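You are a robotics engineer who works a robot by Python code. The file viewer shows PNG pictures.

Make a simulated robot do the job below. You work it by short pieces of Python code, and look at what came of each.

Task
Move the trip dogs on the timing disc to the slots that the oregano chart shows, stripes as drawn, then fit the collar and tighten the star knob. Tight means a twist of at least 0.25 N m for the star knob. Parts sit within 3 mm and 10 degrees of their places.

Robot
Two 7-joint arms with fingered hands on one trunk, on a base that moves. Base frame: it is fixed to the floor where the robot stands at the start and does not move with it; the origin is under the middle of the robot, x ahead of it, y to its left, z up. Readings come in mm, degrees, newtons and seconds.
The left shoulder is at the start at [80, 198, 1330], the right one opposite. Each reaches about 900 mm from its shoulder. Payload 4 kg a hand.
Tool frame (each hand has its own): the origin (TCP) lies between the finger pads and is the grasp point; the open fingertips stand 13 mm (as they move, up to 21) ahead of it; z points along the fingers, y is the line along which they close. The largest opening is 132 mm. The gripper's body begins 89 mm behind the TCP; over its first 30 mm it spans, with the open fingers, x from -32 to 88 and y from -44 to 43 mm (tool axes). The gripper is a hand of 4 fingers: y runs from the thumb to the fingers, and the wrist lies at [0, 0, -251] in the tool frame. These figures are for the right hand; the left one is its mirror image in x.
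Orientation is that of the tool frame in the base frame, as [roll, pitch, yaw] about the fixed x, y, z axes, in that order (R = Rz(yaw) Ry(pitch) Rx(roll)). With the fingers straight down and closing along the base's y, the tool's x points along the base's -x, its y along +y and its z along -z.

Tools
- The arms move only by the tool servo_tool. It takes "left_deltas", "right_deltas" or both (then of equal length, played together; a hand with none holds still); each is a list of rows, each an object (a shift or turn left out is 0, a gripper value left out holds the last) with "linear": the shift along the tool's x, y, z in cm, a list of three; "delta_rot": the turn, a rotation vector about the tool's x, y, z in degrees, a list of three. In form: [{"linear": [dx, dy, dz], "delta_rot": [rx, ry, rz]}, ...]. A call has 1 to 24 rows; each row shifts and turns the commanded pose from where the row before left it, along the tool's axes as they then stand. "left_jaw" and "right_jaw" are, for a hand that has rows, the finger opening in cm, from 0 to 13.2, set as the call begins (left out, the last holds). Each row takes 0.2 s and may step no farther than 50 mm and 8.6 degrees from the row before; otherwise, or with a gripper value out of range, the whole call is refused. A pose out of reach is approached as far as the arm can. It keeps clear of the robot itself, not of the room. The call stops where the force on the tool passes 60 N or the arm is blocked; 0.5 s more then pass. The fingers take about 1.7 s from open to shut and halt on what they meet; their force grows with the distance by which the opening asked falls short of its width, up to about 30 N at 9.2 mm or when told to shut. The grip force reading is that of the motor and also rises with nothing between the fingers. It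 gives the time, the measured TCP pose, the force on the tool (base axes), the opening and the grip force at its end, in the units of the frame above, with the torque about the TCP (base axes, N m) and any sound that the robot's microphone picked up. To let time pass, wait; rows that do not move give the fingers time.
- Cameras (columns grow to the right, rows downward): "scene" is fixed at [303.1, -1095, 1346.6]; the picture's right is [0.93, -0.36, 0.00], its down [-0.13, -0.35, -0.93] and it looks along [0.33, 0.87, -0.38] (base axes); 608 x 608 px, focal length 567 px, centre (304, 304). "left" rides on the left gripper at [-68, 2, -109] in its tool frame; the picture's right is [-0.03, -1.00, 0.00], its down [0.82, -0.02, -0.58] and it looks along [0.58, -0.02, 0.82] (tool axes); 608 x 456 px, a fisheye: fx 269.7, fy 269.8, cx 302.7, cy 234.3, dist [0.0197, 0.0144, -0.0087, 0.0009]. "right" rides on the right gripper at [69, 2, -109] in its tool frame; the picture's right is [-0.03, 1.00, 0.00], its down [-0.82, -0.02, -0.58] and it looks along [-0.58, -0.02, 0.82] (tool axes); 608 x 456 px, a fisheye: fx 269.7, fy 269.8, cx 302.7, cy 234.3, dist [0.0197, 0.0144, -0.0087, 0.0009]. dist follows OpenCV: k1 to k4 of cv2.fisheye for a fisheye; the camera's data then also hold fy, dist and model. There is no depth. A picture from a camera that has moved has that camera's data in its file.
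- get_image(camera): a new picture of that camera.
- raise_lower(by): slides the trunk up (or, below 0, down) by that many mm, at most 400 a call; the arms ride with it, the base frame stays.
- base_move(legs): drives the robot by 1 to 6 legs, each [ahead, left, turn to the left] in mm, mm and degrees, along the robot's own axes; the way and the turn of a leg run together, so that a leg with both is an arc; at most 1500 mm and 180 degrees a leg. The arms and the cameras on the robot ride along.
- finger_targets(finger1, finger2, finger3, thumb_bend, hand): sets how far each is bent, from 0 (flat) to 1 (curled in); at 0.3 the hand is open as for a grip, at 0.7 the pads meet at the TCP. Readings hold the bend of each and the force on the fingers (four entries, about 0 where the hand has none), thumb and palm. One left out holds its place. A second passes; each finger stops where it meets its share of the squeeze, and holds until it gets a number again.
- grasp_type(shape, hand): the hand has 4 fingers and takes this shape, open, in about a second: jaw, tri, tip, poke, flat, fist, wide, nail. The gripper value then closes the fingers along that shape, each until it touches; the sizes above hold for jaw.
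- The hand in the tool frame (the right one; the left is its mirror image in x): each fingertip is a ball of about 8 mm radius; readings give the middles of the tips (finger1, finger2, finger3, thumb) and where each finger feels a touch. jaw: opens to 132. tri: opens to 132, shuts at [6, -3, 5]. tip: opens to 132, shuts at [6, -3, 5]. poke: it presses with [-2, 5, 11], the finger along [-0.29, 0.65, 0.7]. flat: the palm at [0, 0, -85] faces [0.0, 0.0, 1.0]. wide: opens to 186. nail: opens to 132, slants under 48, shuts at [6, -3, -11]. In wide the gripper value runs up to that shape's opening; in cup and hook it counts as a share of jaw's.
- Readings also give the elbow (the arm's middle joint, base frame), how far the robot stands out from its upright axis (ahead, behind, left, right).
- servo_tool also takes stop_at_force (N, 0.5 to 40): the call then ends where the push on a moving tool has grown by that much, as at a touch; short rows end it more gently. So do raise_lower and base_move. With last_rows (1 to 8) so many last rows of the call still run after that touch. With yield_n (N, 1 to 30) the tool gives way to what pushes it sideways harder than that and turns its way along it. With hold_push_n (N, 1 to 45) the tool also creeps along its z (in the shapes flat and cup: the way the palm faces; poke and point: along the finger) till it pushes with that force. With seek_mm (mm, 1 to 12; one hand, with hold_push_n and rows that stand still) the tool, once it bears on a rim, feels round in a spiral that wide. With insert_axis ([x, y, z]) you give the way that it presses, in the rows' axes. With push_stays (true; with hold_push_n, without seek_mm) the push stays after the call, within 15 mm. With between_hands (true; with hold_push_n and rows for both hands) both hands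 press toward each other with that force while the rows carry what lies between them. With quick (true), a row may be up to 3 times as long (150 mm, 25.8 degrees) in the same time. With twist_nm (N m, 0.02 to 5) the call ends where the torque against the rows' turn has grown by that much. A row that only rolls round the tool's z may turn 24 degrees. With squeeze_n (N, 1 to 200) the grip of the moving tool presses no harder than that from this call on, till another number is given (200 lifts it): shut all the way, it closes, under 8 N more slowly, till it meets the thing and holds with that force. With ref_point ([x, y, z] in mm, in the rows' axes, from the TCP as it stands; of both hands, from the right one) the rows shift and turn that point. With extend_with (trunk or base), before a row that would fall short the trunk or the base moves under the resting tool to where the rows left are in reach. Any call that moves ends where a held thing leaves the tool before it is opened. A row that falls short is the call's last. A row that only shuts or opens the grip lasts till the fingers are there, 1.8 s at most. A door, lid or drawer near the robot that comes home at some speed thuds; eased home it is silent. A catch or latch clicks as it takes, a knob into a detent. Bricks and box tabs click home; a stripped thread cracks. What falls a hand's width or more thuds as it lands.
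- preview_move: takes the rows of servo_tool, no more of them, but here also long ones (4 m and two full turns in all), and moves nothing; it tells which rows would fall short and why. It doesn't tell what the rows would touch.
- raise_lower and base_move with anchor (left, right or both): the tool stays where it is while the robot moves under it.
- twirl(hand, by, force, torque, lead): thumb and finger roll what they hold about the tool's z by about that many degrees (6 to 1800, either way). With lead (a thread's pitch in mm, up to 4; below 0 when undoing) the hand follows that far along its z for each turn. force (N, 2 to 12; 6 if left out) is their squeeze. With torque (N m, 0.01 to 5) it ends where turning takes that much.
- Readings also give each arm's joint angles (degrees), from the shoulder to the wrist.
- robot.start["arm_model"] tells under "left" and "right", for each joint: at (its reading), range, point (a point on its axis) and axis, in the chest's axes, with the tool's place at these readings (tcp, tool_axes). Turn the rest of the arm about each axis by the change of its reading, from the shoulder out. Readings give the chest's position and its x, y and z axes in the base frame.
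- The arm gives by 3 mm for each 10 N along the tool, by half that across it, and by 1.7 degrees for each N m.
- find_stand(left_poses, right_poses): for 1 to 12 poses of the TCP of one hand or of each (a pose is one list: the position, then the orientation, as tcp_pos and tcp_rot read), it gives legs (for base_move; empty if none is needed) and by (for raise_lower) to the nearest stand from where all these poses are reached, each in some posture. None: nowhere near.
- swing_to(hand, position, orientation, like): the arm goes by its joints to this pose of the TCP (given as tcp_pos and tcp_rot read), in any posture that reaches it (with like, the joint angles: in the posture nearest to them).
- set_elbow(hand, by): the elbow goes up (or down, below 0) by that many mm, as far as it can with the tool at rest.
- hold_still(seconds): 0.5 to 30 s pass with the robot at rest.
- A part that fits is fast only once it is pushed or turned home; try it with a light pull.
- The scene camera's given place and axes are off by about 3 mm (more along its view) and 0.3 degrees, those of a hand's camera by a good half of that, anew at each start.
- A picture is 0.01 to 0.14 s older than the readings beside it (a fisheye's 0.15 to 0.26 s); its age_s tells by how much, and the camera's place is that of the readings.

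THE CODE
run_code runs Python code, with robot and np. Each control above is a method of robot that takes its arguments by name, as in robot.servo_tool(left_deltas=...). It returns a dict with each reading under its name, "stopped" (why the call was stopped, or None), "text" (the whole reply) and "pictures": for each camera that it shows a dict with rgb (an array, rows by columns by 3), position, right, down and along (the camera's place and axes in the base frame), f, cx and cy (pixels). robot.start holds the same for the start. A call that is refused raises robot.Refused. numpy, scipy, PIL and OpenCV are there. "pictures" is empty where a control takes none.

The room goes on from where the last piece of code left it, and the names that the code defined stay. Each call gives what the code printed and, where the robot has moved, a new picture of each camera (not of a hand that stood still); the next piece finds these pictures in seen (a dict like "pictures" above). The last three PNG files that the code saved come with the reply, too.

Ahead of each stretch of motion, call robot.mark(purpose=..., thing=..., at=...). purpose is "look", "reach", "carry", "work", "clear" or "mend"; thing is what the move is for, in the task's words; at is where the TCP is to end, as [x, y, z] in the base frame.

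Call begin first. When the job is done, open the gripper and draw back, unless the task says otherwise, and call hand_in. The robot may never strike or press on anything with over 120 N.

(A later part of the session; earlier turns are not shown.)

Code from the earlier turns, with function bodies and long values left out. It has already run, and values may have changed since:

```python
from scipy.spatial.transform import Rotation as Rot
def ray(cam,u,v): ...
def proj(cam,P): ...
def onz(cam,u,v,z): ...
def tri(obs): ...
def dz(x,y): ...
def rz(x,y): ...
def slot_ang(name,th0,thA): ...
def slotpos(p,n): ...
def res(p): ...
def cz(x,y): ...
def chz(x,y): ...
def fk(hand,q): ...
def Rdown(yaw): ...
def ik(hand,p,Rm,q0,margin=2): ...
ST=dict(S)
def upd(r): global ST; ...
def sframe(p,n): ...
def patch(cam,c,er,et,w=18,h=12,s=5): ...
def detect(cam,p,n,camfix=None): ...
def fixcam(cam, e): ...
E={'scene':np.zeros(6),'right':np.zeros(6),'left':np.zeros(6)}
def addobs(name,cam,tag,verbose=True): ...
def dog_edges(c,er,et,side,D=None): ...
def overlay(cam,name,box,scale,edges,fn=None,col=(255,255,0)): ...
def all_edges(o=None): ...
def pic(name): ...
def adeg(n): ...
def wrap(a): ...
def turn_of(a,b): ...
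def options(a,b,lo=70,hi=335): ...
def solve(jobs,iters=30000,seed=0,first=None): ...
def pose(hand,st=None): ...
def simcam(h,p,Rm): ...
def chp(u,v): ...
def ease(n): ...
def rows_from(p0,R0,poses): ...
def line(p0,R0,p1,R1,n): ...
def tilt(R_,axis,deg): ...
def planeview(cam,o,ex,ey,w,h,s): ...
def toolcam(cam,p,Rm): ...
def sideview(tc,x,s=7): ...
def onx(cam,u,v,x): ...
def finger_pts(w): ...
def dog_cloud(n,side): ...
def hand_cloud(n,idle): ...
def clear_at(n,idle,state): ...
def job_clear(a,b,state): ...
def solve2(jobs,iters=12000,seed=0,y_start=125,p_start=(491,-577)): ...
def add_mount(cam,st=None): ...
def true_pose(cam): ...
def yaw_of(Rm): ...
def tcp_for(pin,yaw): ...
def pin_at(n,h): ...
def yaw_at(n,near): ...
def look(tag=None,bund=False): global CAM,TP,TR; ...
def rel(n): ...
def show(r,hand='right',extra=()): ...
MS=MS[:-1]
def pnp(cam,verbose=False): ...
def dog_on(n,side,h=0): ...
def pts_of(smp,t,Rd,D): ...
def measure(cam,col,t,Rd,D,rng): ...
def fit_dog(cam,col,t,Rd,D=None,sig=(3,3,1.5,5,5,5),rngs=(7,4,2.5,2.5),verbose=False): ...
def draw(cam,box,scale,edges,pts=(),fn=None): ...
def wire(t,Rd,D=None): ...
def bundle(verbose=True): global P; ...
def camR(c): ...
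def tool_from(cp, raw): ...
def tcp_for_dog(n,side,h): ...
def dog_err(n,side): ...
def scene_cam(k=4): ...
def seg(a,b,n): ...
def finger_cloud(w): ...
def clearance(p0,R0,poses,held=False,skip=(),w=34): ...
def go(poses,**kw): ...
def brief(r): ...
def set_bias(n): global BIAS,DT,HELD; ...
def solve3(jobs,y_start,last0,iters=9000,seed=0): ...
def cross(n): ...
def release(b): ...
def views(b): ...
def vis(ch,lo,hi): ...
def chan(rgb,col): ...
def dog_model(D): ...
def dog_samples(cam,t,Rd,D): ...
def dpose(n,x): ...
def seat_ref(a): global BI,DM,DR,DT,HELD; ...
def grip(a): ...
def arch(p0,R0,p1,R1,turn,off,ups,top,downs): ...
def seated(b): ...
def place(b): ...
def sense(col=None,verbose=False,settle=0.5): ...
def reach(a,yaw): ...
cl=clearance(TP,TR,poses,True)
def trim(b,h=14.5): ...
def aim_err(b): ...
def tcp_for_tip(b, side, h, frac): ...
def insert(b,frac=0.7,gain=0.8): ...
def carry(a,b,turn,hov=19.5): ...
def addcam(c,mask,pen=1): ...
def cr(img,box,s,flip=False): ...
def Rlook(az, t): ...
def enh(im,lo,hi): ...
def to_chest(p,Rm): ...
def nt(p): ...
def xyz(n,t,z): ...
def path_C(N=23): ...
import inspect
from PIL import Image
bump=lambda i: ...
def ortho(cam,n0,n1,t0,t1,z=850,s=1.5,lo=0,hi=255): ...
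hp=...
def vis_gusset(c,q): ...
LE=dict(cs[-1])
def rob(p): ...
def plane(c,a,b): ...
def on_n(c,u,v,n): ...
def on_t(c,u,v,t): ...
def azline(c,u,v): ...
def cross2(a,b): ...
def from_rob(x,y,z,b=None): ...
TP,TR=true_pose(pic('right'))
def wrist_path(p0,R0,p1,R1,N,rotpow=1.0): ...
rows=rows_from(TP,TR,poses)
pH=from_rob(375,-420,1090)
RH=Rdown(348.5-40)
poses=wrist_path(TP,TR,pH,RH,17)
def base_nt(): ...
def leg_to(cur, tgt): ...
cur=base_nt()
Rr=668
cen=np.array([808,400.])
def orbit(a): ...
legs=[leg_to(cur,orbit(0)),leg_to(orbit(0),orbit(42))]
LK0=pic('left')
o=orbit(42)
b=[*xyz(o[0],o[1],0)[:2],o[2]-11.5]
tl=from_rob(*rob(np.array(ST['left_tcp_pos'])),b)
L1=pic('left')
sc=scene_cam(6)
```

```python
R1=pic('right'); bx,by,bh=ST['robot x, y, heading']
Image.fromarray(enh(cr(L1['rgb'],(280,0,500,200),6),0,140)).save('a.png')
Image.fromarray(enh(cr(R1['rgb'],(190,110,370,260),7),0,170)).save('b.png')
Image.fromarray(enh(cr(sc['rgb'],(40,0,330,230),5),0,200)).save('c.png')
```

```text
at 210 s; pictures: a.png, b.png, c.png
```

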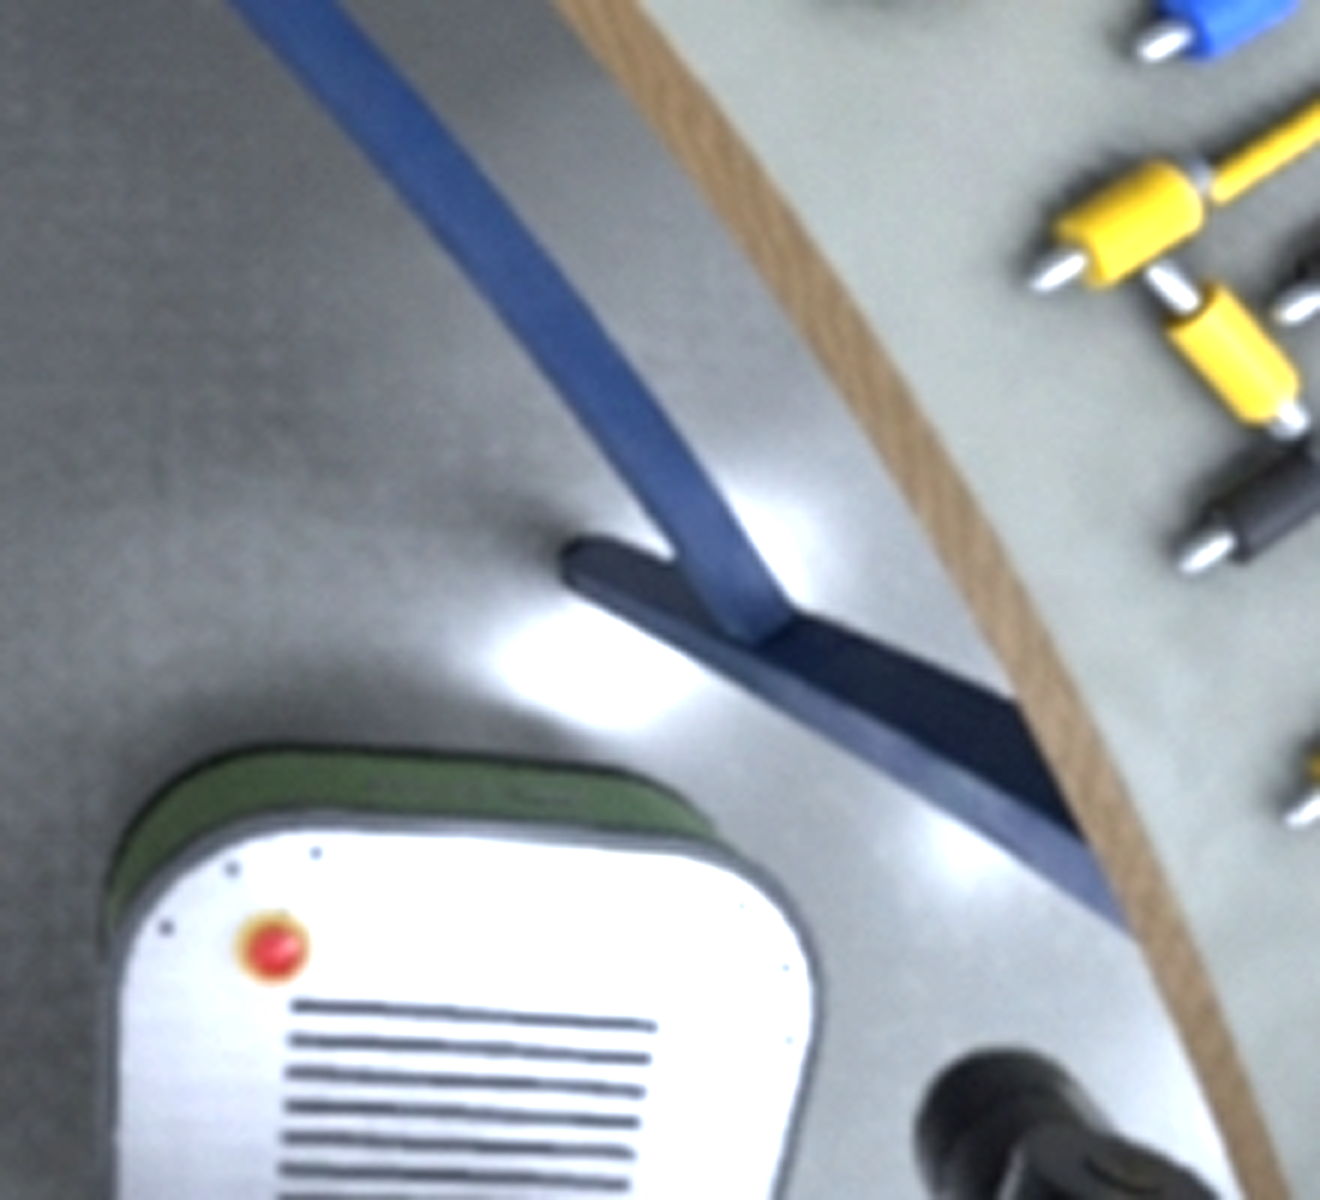

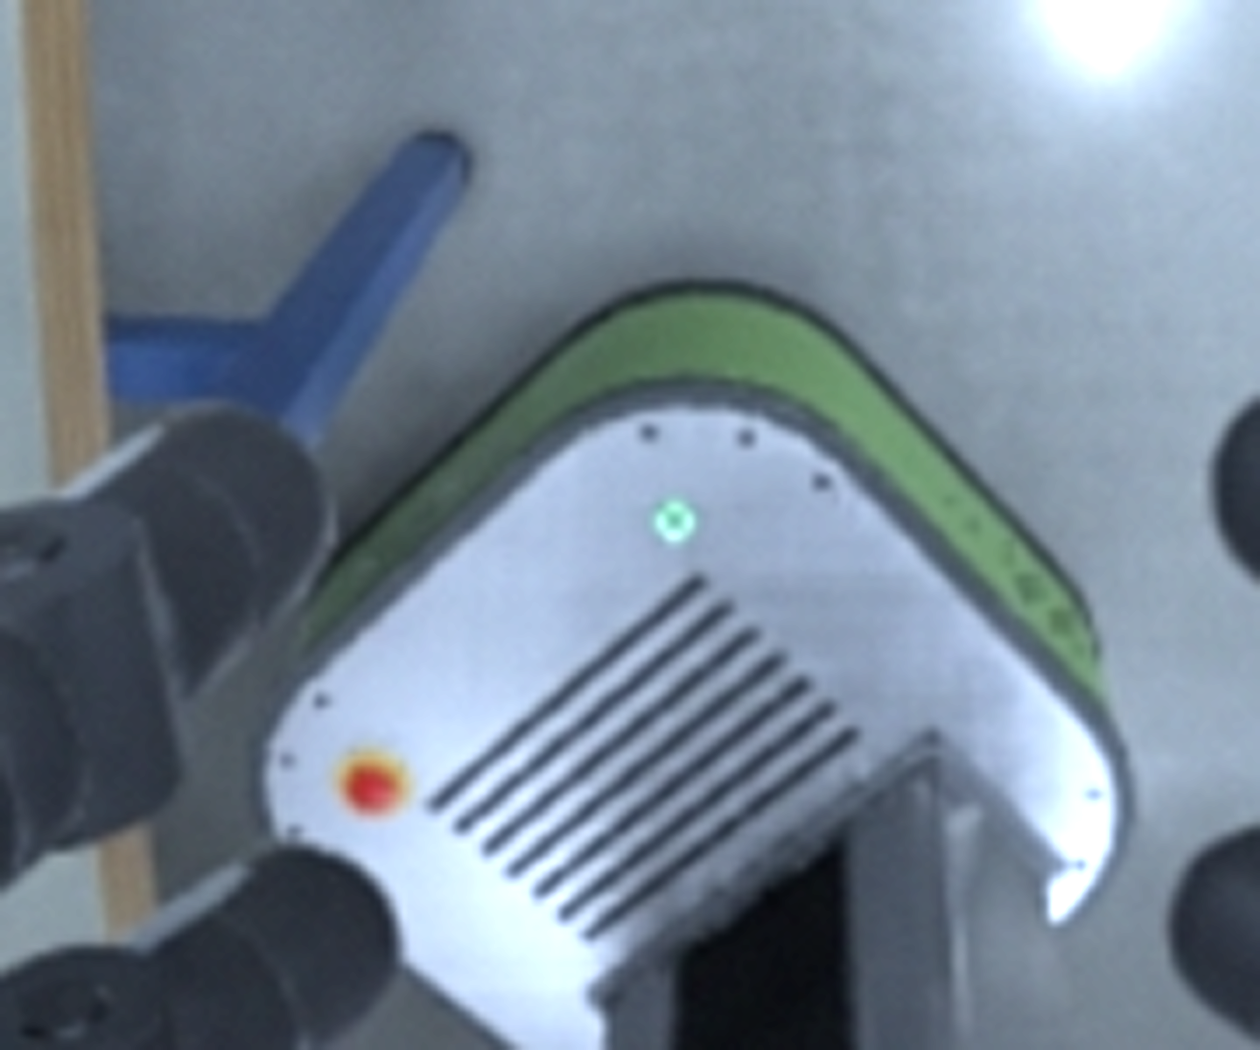

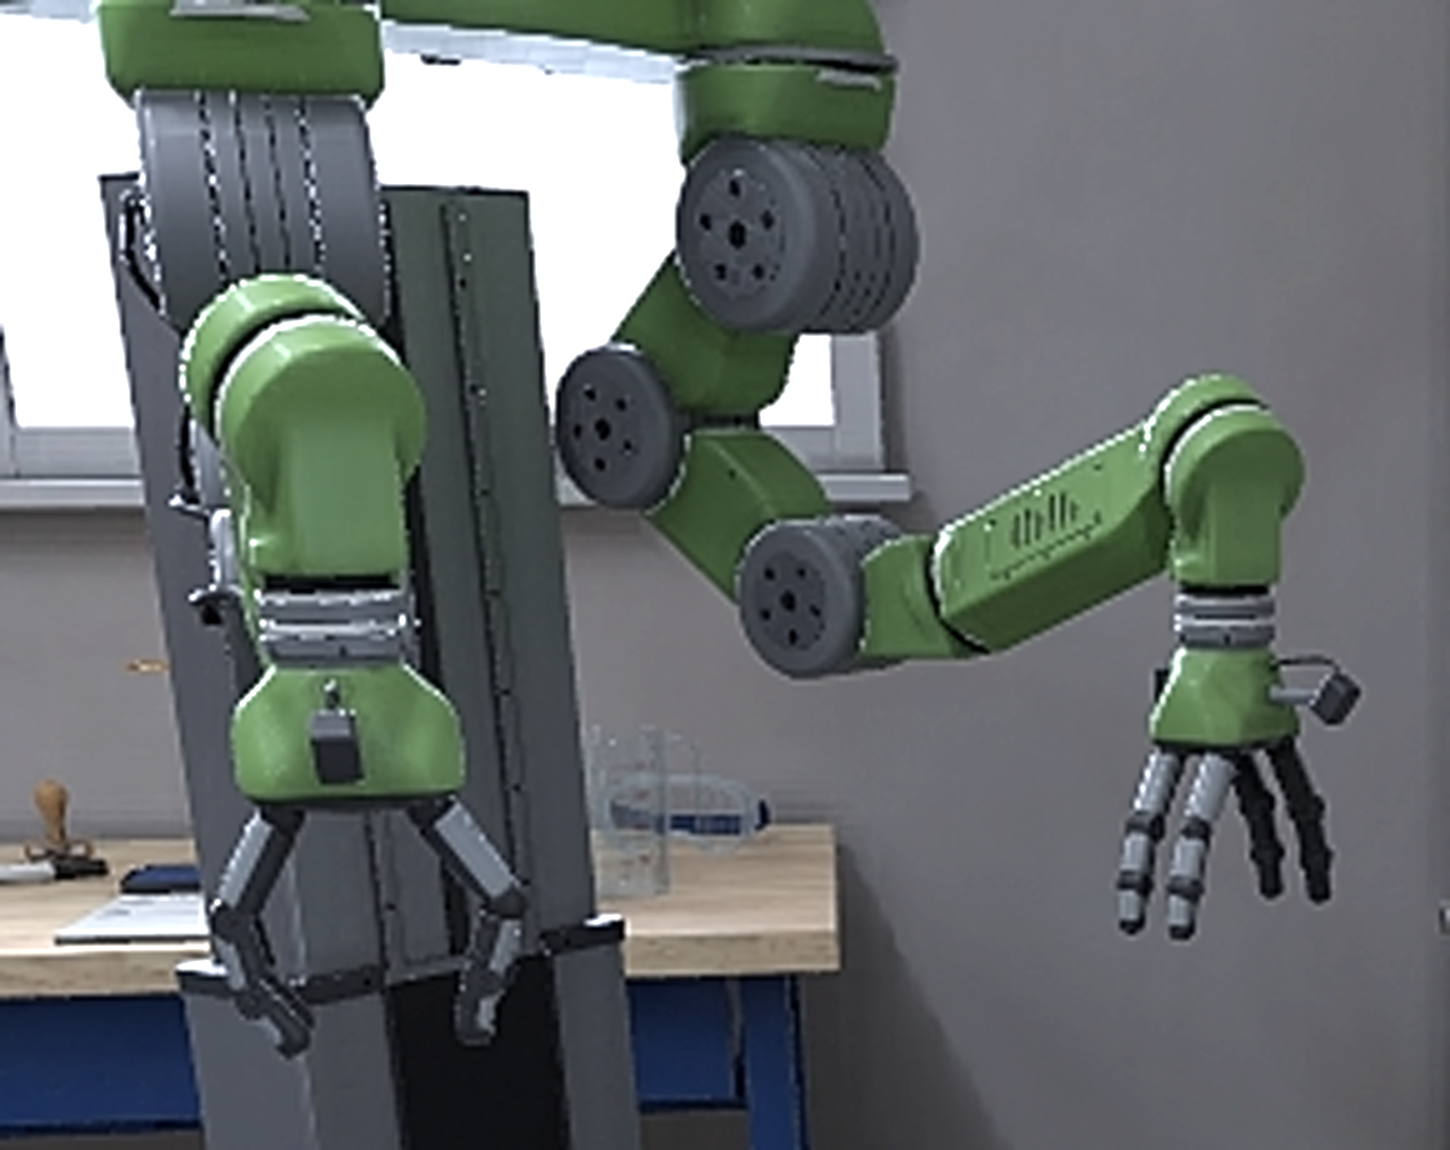

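```python
A=lambda u,v:(280+u/6-.5,v/6-.5); B=lambda u,v:(190+u/7-.5,110+v/7-.5); C=lambda u,v:(40+u/5-.5,v/5-.5)
print('foot',nt(onz(L1,*A(585,562),0)),nt(onz(R1,*B(438,158),0)))
p,e=tri([(L1,*A(275,948)),(R1,*B(372,785))]); print('estop',rob(p),e)
p,e=tri([(L1,*A(316,853)),(R1,*B(322,700))]); print('screw',rob(p),e); zb=p[2]
print('top front edge',rob(onz(L1,*A(480,812),zb)),'skirt',[rob(onz(L1,*A(480,752),z)) for z in (30,60,90)])
print('top right edge',rob(onz(R1,*B(950,545),zb)),'skirt',[rob(onz(R1,*B(950,440),z)) for z in (30,60,90)], 'front R1',[rob(onz(R1,*B(480,418),z)) for z in (30,60,90)])
for tt in (548,540,530):
    print(tt,'rail low edge',on_t(L1,*A(677,557),tt),on_t(L1,*A(400,200),tt),'R1',on_t(R1,*B(150,400),tt))
for tt in (500,510,520):
    print(tt,'rail far edge',on_t(L1,*A(795,608),tt),on_t(L1,*A(500,200),tt),'R1',on_t(R1,*B(150,316),tt))
# leg edges for its section
print('leg corner lines',cross2(azline(L1,*A(1130,935)),azline(R1,*B(322,432))),cross2(azline(L1,*A(1015,700)),azline(R1,*B(280,305))))
# arm widths
ch=np.array(ST['chest position']); CA_=np.array(ST['chest axes'])
for h in ('right','left'):
    _,_,pts=fk(h,np.array(ST[h+'_joint angles'])); W=[ch+CA_.T@q for q in pts]
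    print(h,[((proj(sc,w)-[40,0]+.5)*5).round().tolist() for w in W],[round(float((w-sc['position'])@sc['along'])/567/5,3) for w in W])
```

```text
foot [519.3 530.8   0. ] [513.7 527.6   0. ]
estop [145.4 126.1 253.4] [0.6407858484914766, 0.6407858484917303]
screw [203.9 105.7 249.7] [0.334687122271584, 0.3346871222715292]
top front edge [234.8  12.9 249.7] skirt [array([225.1, -30.5,  30. ]), array([231.3, -24. ,  60. ]), array([237.5, -17.6,  90. ])]
top right edge [  32.3 -230.4  249.7] skirt [array([   1.1, -224.7,   30. ]), array([  11.9, -231. ,   60. ]), array([  22.8, -237.3,   90. ])] front R1 [array([222.3,  -5.4,  30. ]), array([227.5, -17.3,  60. ]), array([232.7, -29.2,  90. ])]
548 rail low edge [587.5 548.  386.2] [796.1 548.  379.9] R1 [583.7 548.  390.9]
540 rail low edge [576.2 540.  344.5] [796.1 540.  337.9] R1 [577.1 540.  410.5]
530 rail low edge [562.1 530.  292.5] [796.  530.  285.4] R1 [568.8 530.  435. ]
500 rail far edge [514.1 500.  331.9] [767.8 500.  330.1] R1 [575.5 500.  408.3]
510 rail far edge [528.5 510.  374. ] [769.3 510.  372.3] R1 [584.9 510.  380.2]
520 rail far edge [542.9 520.  416.1] [770.7 520.  414.5] R1 [594.3 520.  352.2]
leg corner lines [493.6 547.8] [524.4 505.7]
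right [[235.0, -9.0], [264.0, 212.0], [297.0, 498.0], [317.0, 610.0], [321.0, 603.0], [305.0, 403.0], [328.0, 583.0]] [0.498, 0.511, 0.558, 0.513, 0.48, 0.41, 0.42]
left [[786.0, 59.0], [798.0, 240.0], [659.0, 430.0], [836.0, 599.0], [966.0, 597.0], [1223.0, 465.0], [1225.0, 590.0]] [0.606, 0.619, 0.654, 0.645, 0.627, 0.585, 0.594]
at 210 s; pictures: none, as the robot has not moved
```

```python
cur=base_nt(); tgt=(809,1050,-90)
lg=leg_to(cur,tgt); print(lg)
def along_leg(cur,lg,N=30):
    out=[]
    for s in np.linspace(0,1,N):
        dh=np.radians(lg[2])*s; v=np.array(lg[:2])*s
        d=v if abs(dh)<1e-9 else np.array([[np.sin(dh),-(1-np.cos(dh))],[1-np.cos(dh),np.sin(dh)]])@v/dh
        c,sn=np.cos(np.radians(cur[2])),np.sin(np.radians(cur[2]))
        out.append((cur[0]+c*d[0]-sn*d[1],cur[1]+sn*d[0]+c*d[1],cur[2]+np.degrees(dh)))
    return out
def place(b,xy):
    c,s=np.cos(np.radians(b[2])),np.sin(np.radians(b[2])); xy=np.asarray(xy,float)
    return np.stack([b[0]+c*xy[:,0]-s*xy[:,1],b[1]+s*xy[:,0]+c*xy[:,1]],1)
tl=rob(np.array(ST['left_tcp_pos'])); print(tl)
hand=[[tl[0]+a,tl[1]+b] for a,b in [(30,-88),(-30,-88),(95,-20),(95,20),(30,88),(50,-50)]]
basep=[[135+100*np.cos(a),sy*(135+100*np.sin(a))] for a in np.radians([0,22,45,68,90]) for sy in(-1,1)]+[[235,y] for y in range(-120,130,30)]
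dm=[1e9,1e9]
for b in along_leg(cur,lg):
    H=place(b,hand); dm[0]=min(dm[0],np.hypot(np.maximum(np.maximum(810-H[:,0],H[:,0]-884),0),np.maximum(H[:,1]-578,0)).min())
    Bq=place(b,basep); dm[1]=min(dm[1],np.hypot(np.maximum(np.abs(Bq[:,0]-514)-21,0),np.maximum(np.abs(Bq[:,1]-527)-21,0)).min())
print('hand-panel, base-leg',dm)
assert min(dm)>40
b=[*xyz(tgt[0],tgt[1],0)[:2],tgt[2]-11.5]
robot.mark(purpose='reach',thing='collar',at=[float(v) for v in from_rob(*tl,b)])
upd(robot.base_move(legs=[lg]))
print(ST['stopped'],base_nt(),nt(np.array(ST['left_tcp_pos'])),ST['left_tcp_rot'],ST['stands out'])
L2=pic('left'); Image.fromarray(enh(cr(L2['rgb'],(0,0,608,456),2),0,170)).save('a.png')
```

```text
[15.3, 545.9, -47.4]
[ 386.5  210.9 1050.2]
hand-panel, base-leg [np.float64(65.29671050638342), np.float64(99.97341829533113)]
None (np.float64(814.2092408573865), np.float64(1055.5170307022233), -89.7) [1028.8  667.5 1049.5] [179.8, -0.2, 78.9] [483.0, 275.0, 296.0, 491.0]
at 214 s; pictures: scene, right, left, a.png
```

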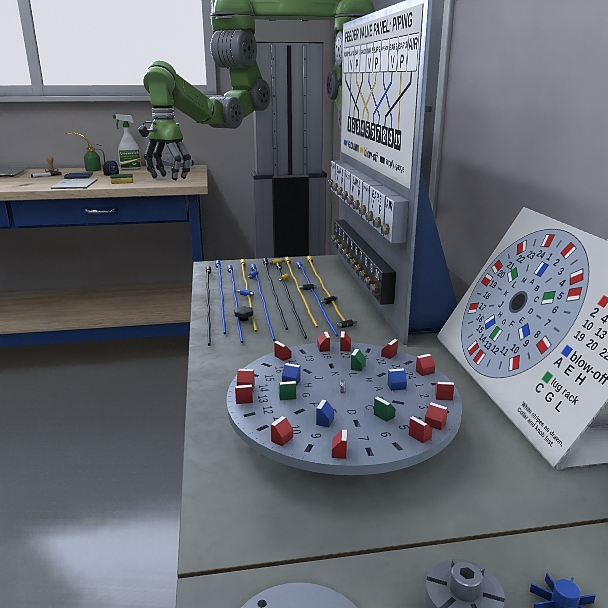

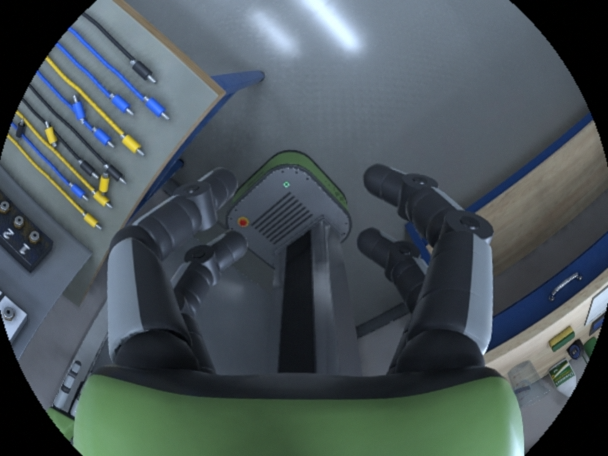

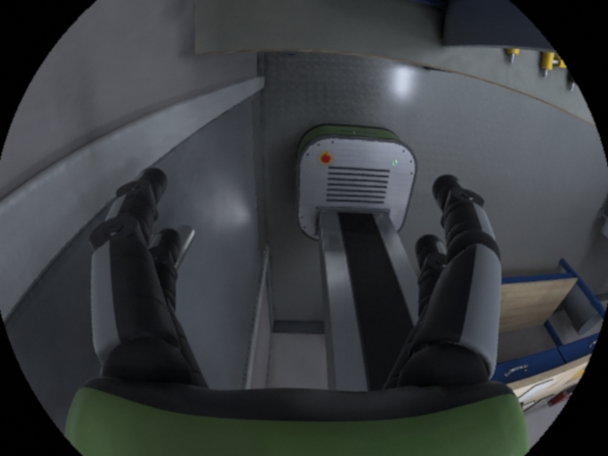

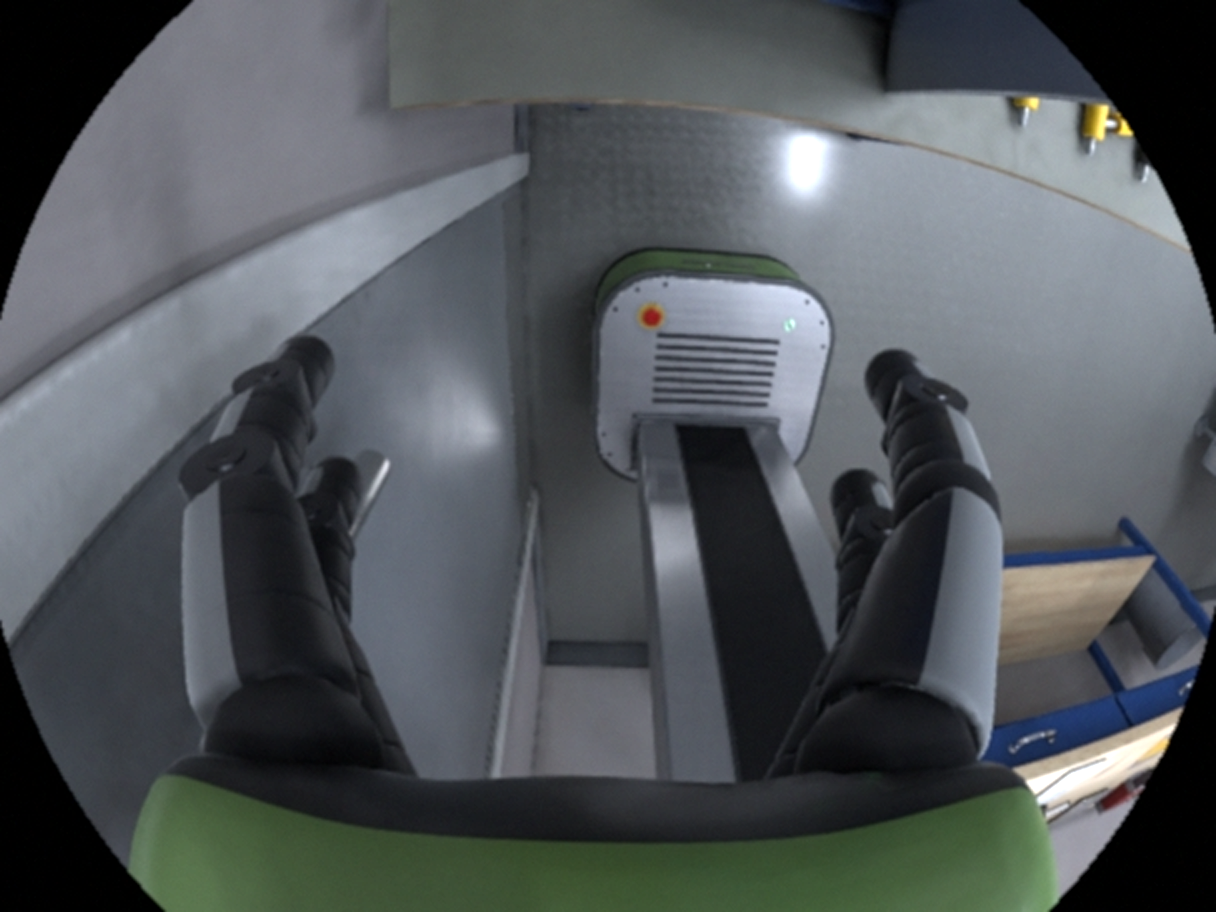

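```python
bx,by,bh=ST['robot x, y, heading']
p,e=tri([(L2,188,229),(LE,71.5,249)]); print('handle end',nt(p),e)
print('rear leg foot',nt(onz(L2,288,54,0)),nt(onz(L2,295,54,0)))
print('door frame foot',nt(onz(L2,264,78,0)),nt(onz(L2,264,87,0)))
print('panel end',nt(onz(L2,443.5,45,850)),'table corner',nt(onz(L2,196,53,850)))
# posture at the grasp
def chest_at(b,z=1427.5):
    h=np.radians(b[2]-11.5); return xyz(b[0],b[1],z),Rot.from_euler('z',h).as_matrix()
def arm_pts(h,q,b,z=1427.5):
    c,Rc=chest_at(b,z); p,Rm,pts=fk(h,q); return np.array([nt(c+Rc@w) for w in pts+[p]])
q0=np.array(ST['left_joint angles']); pl,Rl=pose('left')
for tb in (735,720):
    b=(808,tb,-90); c,Rc=chest_at(b)
    q=q0.copy()
    for g in [(1010,330,1120),(1006,200,1100),(1004.5,127.5,1000),(1004.5,127.5,858)]:
        q,err=ik('left',Rc.T@(xyz(*g)-c),Rc.T@Rdown(78.5),q); W=arm_pts('left',q,b)
        print(tb,g,q,round(err,1),W[[1,2,3,5]].round().tolist())
```

```text
handle end [1147.7  754.6  933.5] [0.7961040423884037, 0.7961040423881387]
rear leg foot [1093.1  548.7    0. ] [1065.4  548.3    0. ]
door frame foot [1188.6  648.7    0. ] [1188.7  686.7    0. ]
panel end [876.4 553.3 850. ] table corner [1148.7  579.   850. ]
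735 (1010, 330, 1120) [   0.6  -43.6   93.    71.6  107.5  162.  -163. ] 27.4 [[1007.0, 657.0, 1428.0], [1006.0, 773.0, 1306.0], [1007.0, 622.0, 1224.0], [1010.0, 342.0, 1351.0]]
735 (1006, 200, 1100) [  -0.1   -0.6   73.    44.8  108.5  160.9 -161.4] 0.0 [[1007.0, 657.0, 1428.0], [1007.0, 659.0, 1260.0], [1006.0, 488.0, 1243.0], [1006.0, 200.0, 1351.0]]
735 (1004.5, 127.5, 1000) [  -0.2   20.7   40.3   41.4  134.   128.4 -135.7] 0.0 [[1007.0, 657.0, 1428.0], [1007.0, 598.0, 1271.0], [1006.0, 433.0, 1221.0], [1005.0, 128.0, 1251.0]]
735 (1004.5, 127.5, 858) [  -0.2   31.1   16.2   32.7  150.9   96.1 -118.8] 0.0 [[1007.0, 657.0, 1428.0], [1006.0, 570.0, 1284.0], [1006.0, 422.0, 1197.0], [1005.0, 128.0, 1109.0]]
720 (1010, 330, 1120) [   0.6  -48.4   93.    76.7  107.5  162.  -163. ] 28.9 [[1007.0, 642.0, 1428.0], [1006.0, 768.0, 1316.0], [1007.0, 624.0, 1222.0], [1010.0, 345.0, 1350.0]]
720 (1006, 200, 1100) [  -0.1   -5.5   77.1   45.8  107.5  162.  -162.4] 0.0 [[1007.0, 642.0, 1428.0], [1007.0, 658.0, 1260.0], [1006.0, 487.0, 1242.0], [1006.0, 200.0, 1351.0]]
720 (1004.5, 127.5, 1000) [  -0.2   15.8   44.5   43.3  132.6  130.4 -137.1] 0.0 [[1007.0, 642.0, 1428.0], [1007.0, 596.0, 1266.0], [1006.0, 433.0, 1214.0], [1005.0, 128.0, 1251.0]]
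720 (1004.5, 127.5, 858) [  -0.2   24.7   21.6   35.9  149.6   99.  -120.1] 0.0 [[1007.0, 642.0, 1428.0], [1007.0, 572.0, 1275.0], [1006.0, 425.0, 1186.0], [1005.0, 128.0, 1109.0]]
at 214 s; pictures: none, as the robot has not moved
```

```python
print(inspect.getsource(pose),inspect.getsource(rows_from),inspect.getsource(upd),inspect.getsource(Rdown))
def camM(c): return Rot.from_matrix(np.array([c['right'],c['down'],c['along']]).T).as_matrix()
MSL=[]
def addL(c,p,rpy):
    Rm=Rot.from_euler('xyz',rpy,degrees=True).as_matrix(); MSL.append((Rm.T@(c['position']-np.array(p)),Rot.from_matrix(Rm.T@camM(c))))
addL(robot.start['pictures']['left'],robot.start['left_tcp_pos'],robot.start['left_tcp_rot'])
addL(L1,[878.0,580.7,1050.2],[179.8,-0.1,126.0]); addL(L2,ST['left_tcp_pos'],ST['left_tcp_rot']); addL(LK0,[527.9,-51.6,1050.0],[179.8,-0.1,169.0])
for m in MSL: print(m[0],m[1].as_euler('xyz',degrees=True).round(2))
print('right',np.mean([m[0] for m in MS],0),np.std([m[0] for m in MS],0),len(MS)); print(E)
def true_left(cam):
    t=np.mean([m[0] for m in MSL],0); Rc=Rot.concatenate([m[1] for m in MSL]).mean().as_matrix()
    Rm=camM(cam)@Rc.T; return cam['position']-Rm@t,Rm
def lrows(poses):
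    rows=rows_from(LP,LR,poses)
    for r in rows:
        if abs(r['delta_rot'][0])+abs(r['delta_rot'][1])<1e-6: r['delta_rot'][0]=r['delta_rot'][1]=0.0
    return rows
def lsense():
    global LP,LR,LCAM
    LCAM=pic('left'); addL(LCAM,ST['left_tcp_pos'],ST['left_tcp_rot']); LP,LR=true_left(LCAM); return LCAM
def gol(poses,**kw):
    rows=lrows(poses)
    pv=robot.preview_move(left_deltas=rows)['text']
    if 'every row is in reach' not in pv: raise RuntimeError(pv)
    r=upd(robot.servo_tool(left_deltas=rows,**kw)); lsense(); return r
LP,LR=true_left(L2); print(nt(LP))
pE=xyz(1030,452,1075); RE=Rdown(168.5)
poses=[]
a=nt(LP); b=nt(pE)
for s in ease(12):
    q=a+(b-a)*np.array([s,s**1.3,1-(1-s)**2]); poses.append((xyz(*q),Rdown(78.9+(168.5-78.9)*s)))
hl=np.array([[x,sy*y,z] for x in(-30,30) for sy in(-1,1) for y,z in((56,13),(72,-45),(46,-95))]+[[-92,y,z] for y in(-15,15) for z in(-95,-130)]+[[56,y,z] for y in(-20,20) for z in(-100,-135)],float)
def gus(N,t0=478,t1=502):
    dn=np.maximum((N[:,0]-897)*.942+(N[:,2]-1195)*.336,0); dt=np.maximum(np.maximum(t0-N[:,1],N[:,1]-t1),0); return np.hypot(dn,dt).min()
for p,Rm in poses:
    N=np.array([nt(w) for w in p+hl@Rm.T]); print(nt(p),'gusset',round(gus(N)),'nmax',round(N[:,0].max()))
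rows=lrows(poses); print(max(np.linalg.norm(r['delta_rot']) for r in rows)); print(robot.preview_move(left_deltas=rows)['text'])
```

```text
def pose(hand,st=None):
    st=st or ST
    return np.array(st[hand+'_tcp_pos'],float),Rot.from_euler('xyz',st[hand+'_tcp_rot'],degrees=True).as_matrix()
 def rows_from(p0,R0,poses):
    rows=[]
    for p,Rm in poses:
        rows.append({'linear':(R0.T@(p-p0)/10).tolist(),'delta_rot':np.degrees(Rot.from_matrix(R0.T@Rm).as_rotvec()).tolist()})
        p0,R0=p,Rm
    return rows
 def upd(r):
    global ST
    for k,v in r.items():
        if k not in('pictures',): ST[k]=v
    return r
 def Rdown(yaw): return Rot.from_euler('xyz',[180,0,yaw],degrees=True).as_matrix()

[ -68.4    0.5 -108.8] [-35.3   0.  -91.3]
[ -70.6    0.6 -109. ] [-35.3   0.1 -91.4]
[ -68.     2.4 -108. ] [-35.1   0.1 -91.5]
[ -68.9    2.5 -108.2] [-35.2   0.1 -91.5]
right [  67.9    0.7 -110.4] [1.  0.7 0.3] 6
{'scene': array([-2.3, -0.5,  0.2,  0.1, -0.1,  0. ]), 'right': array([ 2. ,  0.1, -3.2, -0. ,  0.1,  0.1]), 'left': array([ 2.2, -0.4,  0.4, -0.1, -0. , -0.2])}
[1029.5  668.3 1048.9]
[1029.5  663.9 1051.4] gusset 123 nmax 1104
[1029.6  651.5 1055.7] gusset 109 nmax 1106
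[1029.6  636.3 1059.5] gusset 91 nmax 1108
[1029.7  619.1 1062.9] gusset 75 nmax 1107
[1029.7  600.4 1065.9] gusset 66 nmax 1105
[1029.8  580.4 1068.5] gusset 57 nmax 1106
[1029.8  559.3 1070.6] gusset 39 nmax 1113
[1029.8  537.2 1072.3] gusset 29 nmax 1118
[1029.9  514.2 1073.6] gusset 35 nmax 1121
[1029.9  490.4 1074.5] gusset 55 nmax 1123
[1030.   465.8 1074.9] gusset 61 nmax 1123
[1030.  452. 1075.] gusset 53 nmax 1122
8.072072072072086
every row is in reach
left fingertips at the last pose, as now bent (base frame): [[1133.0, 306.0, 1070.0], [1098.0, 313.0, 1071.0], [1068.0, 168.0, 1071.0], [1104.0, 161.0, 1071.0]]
at 214 s; pictures: scene
```

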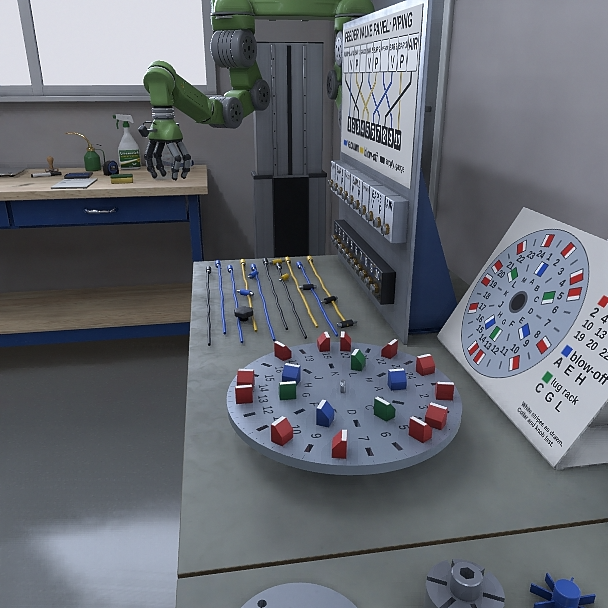

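```python
poses=[]; N_=15
sr=np.r_[ease(12),1,1,1]
for s,r_ in zip(ease(N_),sr):
    q=a+(b-a)*np.array([s,s**1.7,1-(1-s)**2.5]); poses.append((xyz(*q),Rdown(78.9+(168.5-78.9)*r_)))
cl=[round(gus(np.array([nt(w) for w in p+hl@Rm.T]))) for p,Rm in poses]; print(cl); assert min(cl)>42
robot.mark(purpose='reach',thing='collar',at=[float(v) for v in pE])
gol(poses,left_jaw=7.6)
print(ST['stopped'],nt(LP),ST['left_joint angles'],ST['chest position'],ST['stands out'],ST['left_width'],ST['left_force'])
print(arm_pts('left',np.array(ST['left_joint angles']),base_nt(),ST['chest position'][2]).round())
L3=LCAM; Image.fromarray(enh(cr(L3['rgb'],(0,0,608,456),2),0,170)).save('a.png')
```

```text
[125, 121, 109, 98, 90, 86, 76, 59, 47, 41, 48, 56, 66, 56, 53]
Traceback (most recent call last):
  File "code108", line 5, in <module>
    cl=[round(gus(np.array([nt(w) for w in p+hl@Rm.T]))) for p,Rm in poses]; print(cl); assert min(cl)>42
                                                                                               ^^^^^^^^^^
AssertionError
at 214 s; pictures: none, as the robot has not moved
```

```python
robot.mark(purpose='reach',thing='collar',at=[float(v) for v in pE])
gol(poses,left_jaw=7.6)
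print(ST['stopped'],nt(LP),ST['left_joint angles'],ST['chest position'],ST['stands out'],ST['left_width'],ST['left_force'])
print(arm_pts('left',np.array(ST['left_joint angles']),base_nt(),ST['chest position'][2]).round())
L3=LCAM; Image.fromarray(enh(cr(L3['rgb'],(0,0,608,456),2),0,170)).save('a.png')
```

```text
None [1032.4  451.2 1074.9] [1.9, 18.0, 55.2, 36.4, 125.6, 141.0, -57.2] [1006.7, 867.9, 1432.5] [678.0, 275.0, 308.0, 489.0] 76.4 [0.2, 0.0, 0.0]
[[1014.  979. 1533.]
 [1014.  979. 1433.]
 [1016.  927. 1273.]
 [1022.  756. 1259.]
 [1026.  652. 1258.]
 [1034.  456. 1328.]
 [1033.  456. 1258.]
 [1032.  455. 1077.]]
at 218 s; pictures: scene, left, a.png
```

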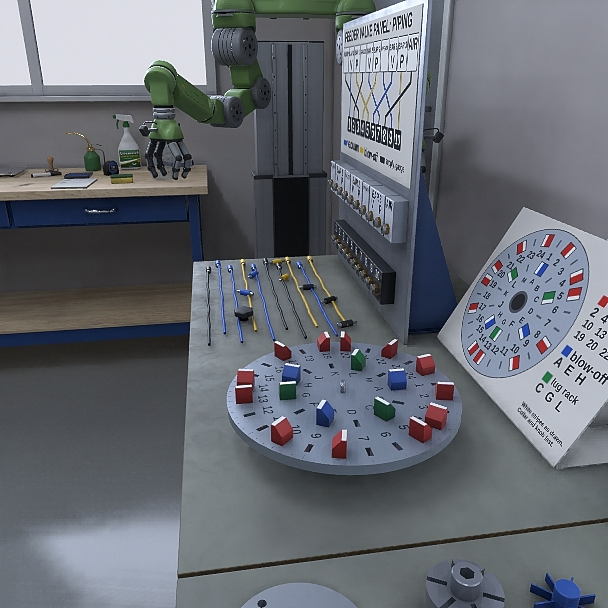

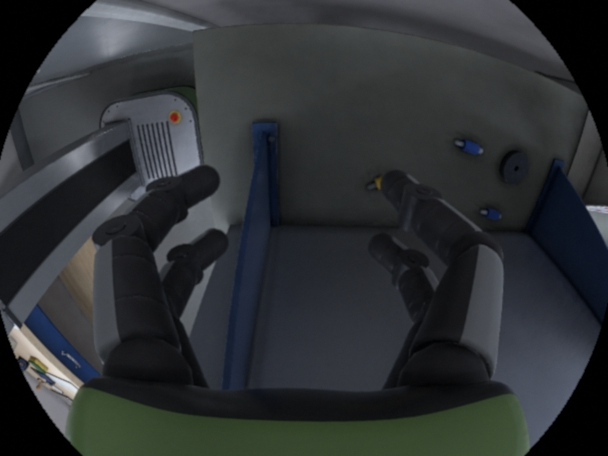

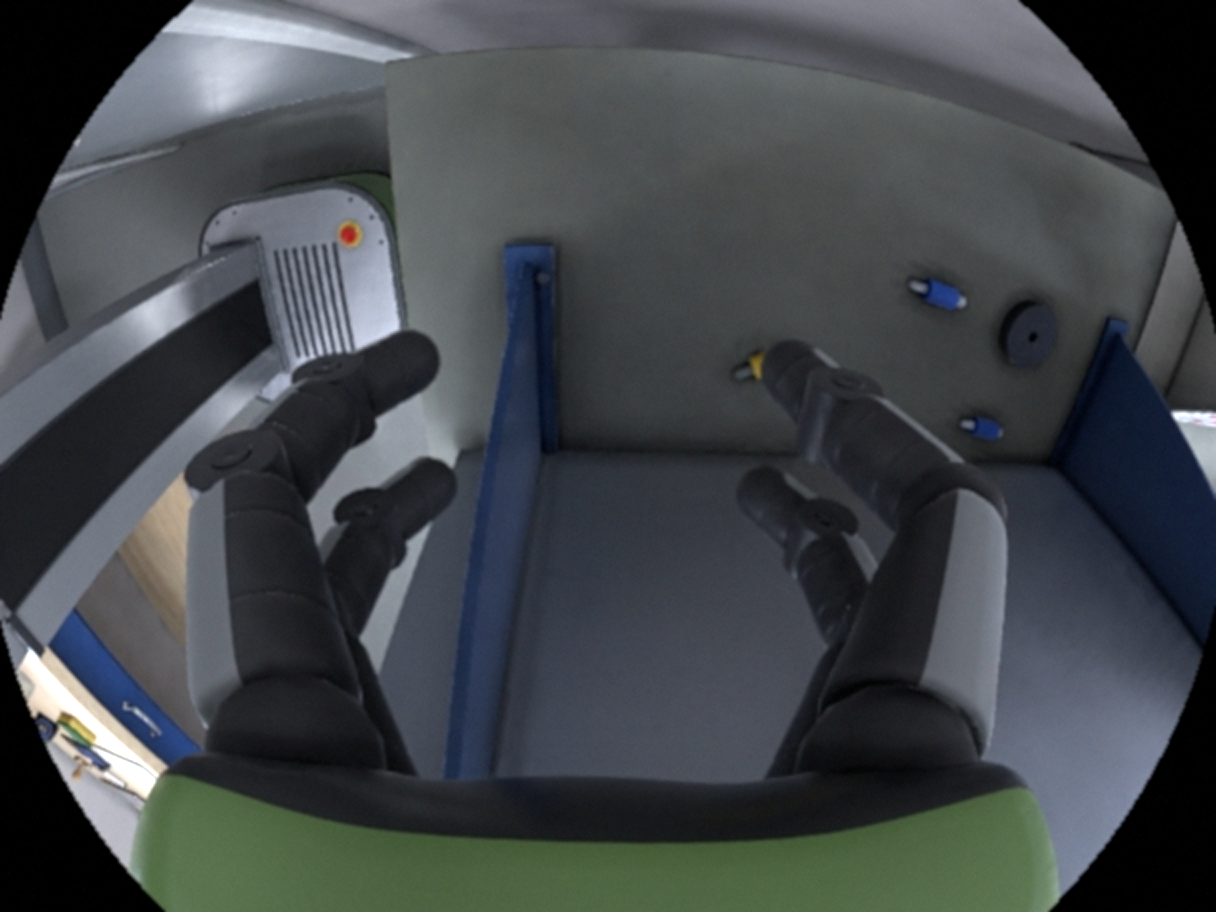

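```python
p,e=tri([(L3,516,168.3),(LE,236,300.5)]); print('collar top',nt(p),e)
cur=base_nt(); tgt=(808,733,-90); lg=leg_to(cur,tgt); print(lg)
bx,by,bh=ST['robot x, y, heading']
b_=[*xyz(tgt[0],tgt[1],0)[:2],tgt[2]-11.5]; te=from_rob(*rob(LP),b_); print(nt(te))
robot.mark(purpose='reach',thing='collar',at=[float(v) for v in te])
upd(robot.base_move(legs=[lg])); L4=lsense()
print(ST['stopped'],base_nt(),nt(LP),ST['left_tcp_rot'],ST['left_force'],ST['chest position'])
print(arm_pts('left',np.array(ST['left_joint angles']),base_nt(),ST['chest position'][2]).round())
Image.fromarray(enh(cr(L4['rgb'],(0,0,608,456),2),0,170)).save('a.png')
```

```text
collar top [1004.4  126.   863.6] [0.040996908512403375, 0.04099690851236733]
[322.4, -7.3, -0.3]
[1022.8  127.6 1074.9]
None (np.float64(807.191531326701), np.float64(729.3704352072789), -90.1) [1021.1  121.6 1078.4] [-180.0, -0.1, 168.3] [0.0, -0.4, -0.7] [935.6, 548.7, 1431.9]
[[1006.  651. 1532.]
 [1006.  651. 1432.]
 [1007.  598. 1273.]
 [1012.  427. 1261.]
 [1016.  323. 1260.]
 [1021.  128. 1331.]
 [1021.  127. 1261.]
 [1020.  126. 1079.]]
at 221 s; pictures: scene, right, left, a.png
```

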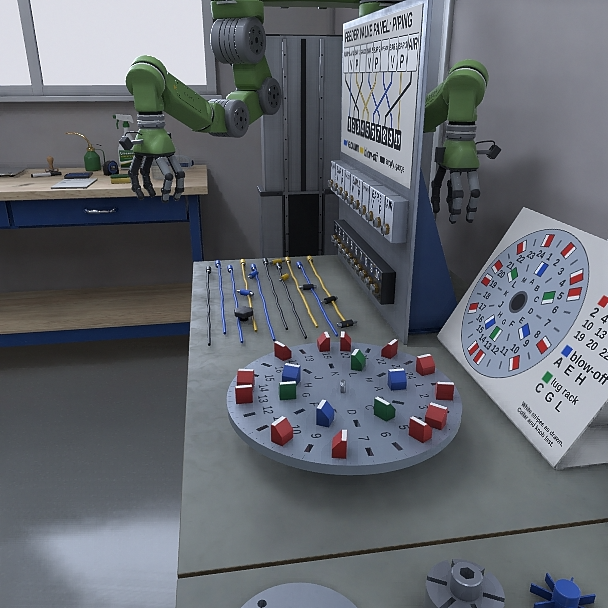

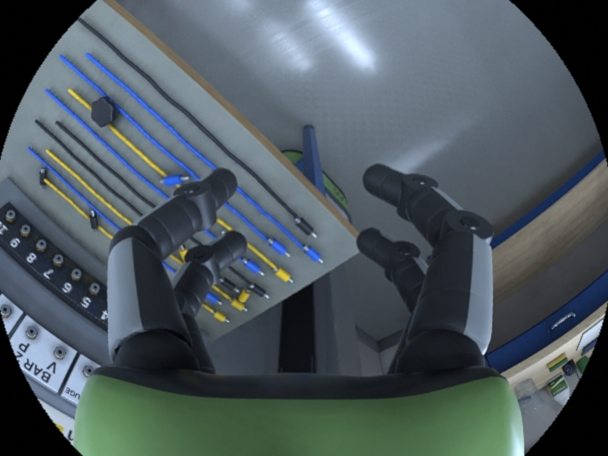

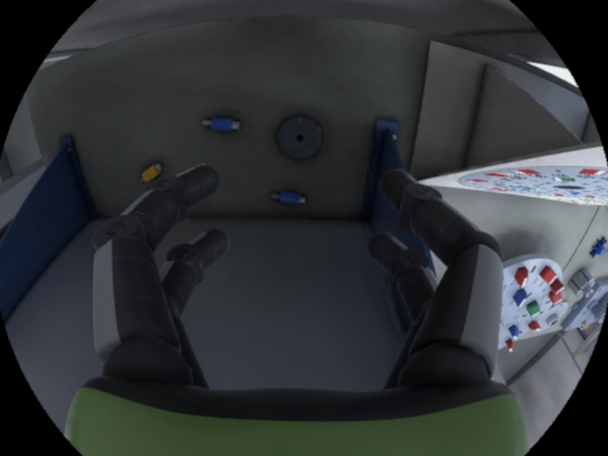

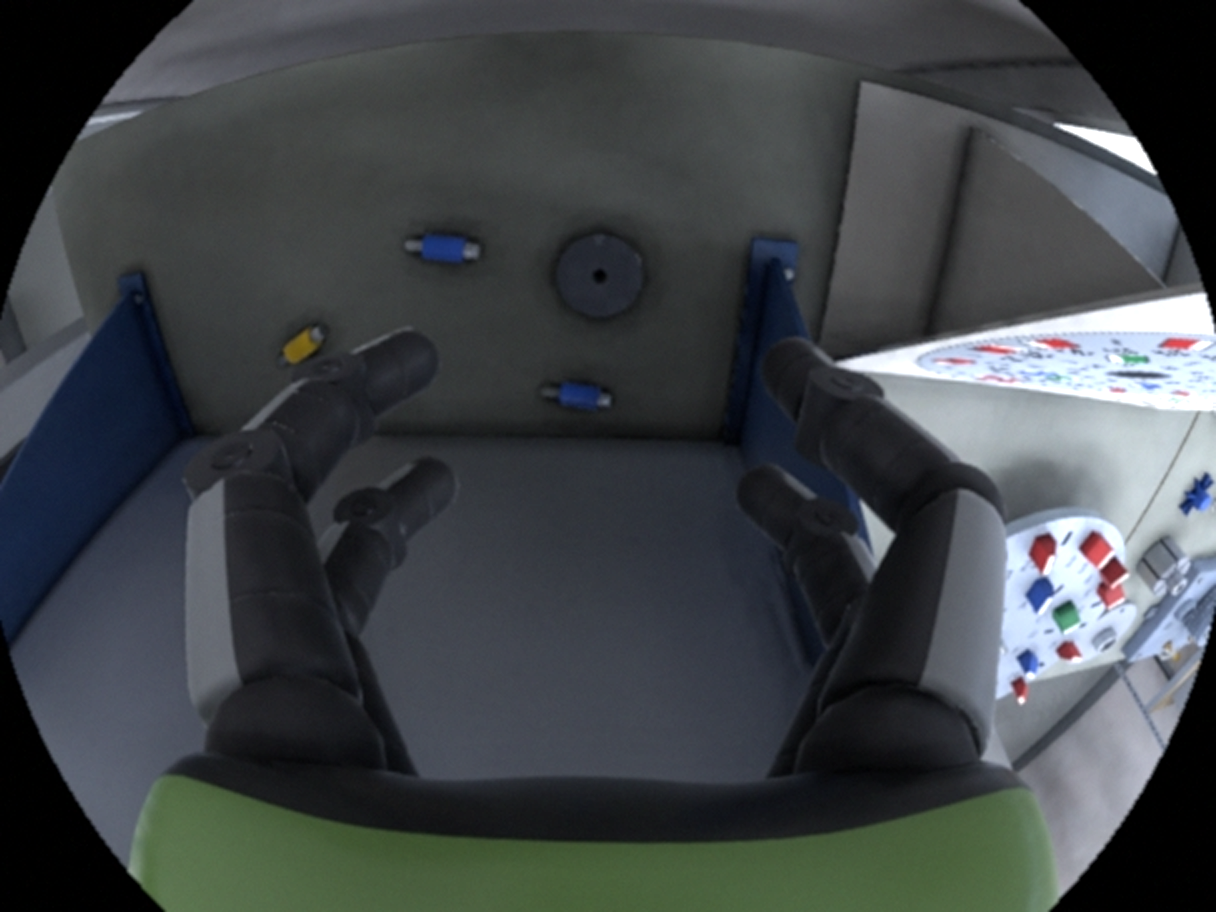

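```python
def avgpic(name,k=5):
    cs=[pic(name) for _ in range(k)]; c=dict(cs[-1]); c['rgb']=np.mean([x['rgb'] for x in cs],0).round().astype(np.uint8); return c
def dark_centre(c,u,v,r=5):
    g=c['rgb'].astype(float).sum(2); u0,v0=int(round(u)),int(round(v)); w=g[v0-r:v0+r+1,u0-r:u0+r+1]
    bg=np.median(np.r_[w[0],w[-1],w[:,0],w[:,-1]]); m=np.clip(bg-w-0.25*(bg-w.min()),0,None); yy,xx=np.mgrid[-r:r+1,-r:r+1]
    return u0+(m*xx).sum()/m.sum(),v0+(m*yy).sum()/m.sum()
L4=avgpic('left')
h4=dark_centre(L4,299.5,137.5,6); h3=dark_centre(L3,516,168.3,3); hE=dark_centre(LE,236,300.5,4)
p,e=tri([(L4,*h4),(L3,*h3),(LE,*hE)]); print(h4,h3,hE,nt(p),e); COL=p
pG=np.array([p[0],p[1],905.]); RG=Rdown(168.5)
a=LP.copy()
poses=[(a+(pG-a)*np.array([min(1,1.5*s),min(1,1.5*s),s]),RG) for s in ease(6)]; poses+=[poses[-1]]*2
robot.mark(purpose='reach',thing='collar',at=[float(p[0]),float(p[1]),864.0])
gol(poses)
print(ST['stopped'],nt(LP),ST['left_tcp_pos'],ST['left_tcp_rot'],ST['left_force'],ST['chest position'],ST['left_joint angles'])
W=arm_pts('left',np.array(ST['left_joint angles']),base_nt(),ST['chest position'][2]); print(W.round())
L5=avgpic('left'); Image.fromarray(enh(cr(L5['rgb'],(150,80,460,320),4),0,130)).save('a.png')
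```

```text
(np.float64(299.37946943483274), np.float64(137.5109573241061)) (np.float64(515.9742524916943), np.float64(168.13205980066445)) (np.float64(236.05046728971962), np.float64(300.6130841121495)) [1004.4  125.5  863.4] [0.5715210875814112, 0.3405066264789661, 0.5201637987835602]
None [1003.3  127.1  904.6] [1007.9, -76.5, 904.4] [-179.9, -0.1, 168.3] [0.4, -0.6, 0.0] [936.8, 549.8, 1426.4] [-0.2, 22.3, 27.4, 40.7, 144.7, 109.9, -35.6]
[[1006.  652. 1526.]
 [1006.  651. 1426.]
 [1005.  587. 1271.]
 [1005.  436. 1190.]
 [1004.  338. 1155.]
 [1003.  130. 1157.]
 [1003.  130. 1087.]
 [1002.  129.  906.]]
at 223 s; pictures: scene, left, a.png
```

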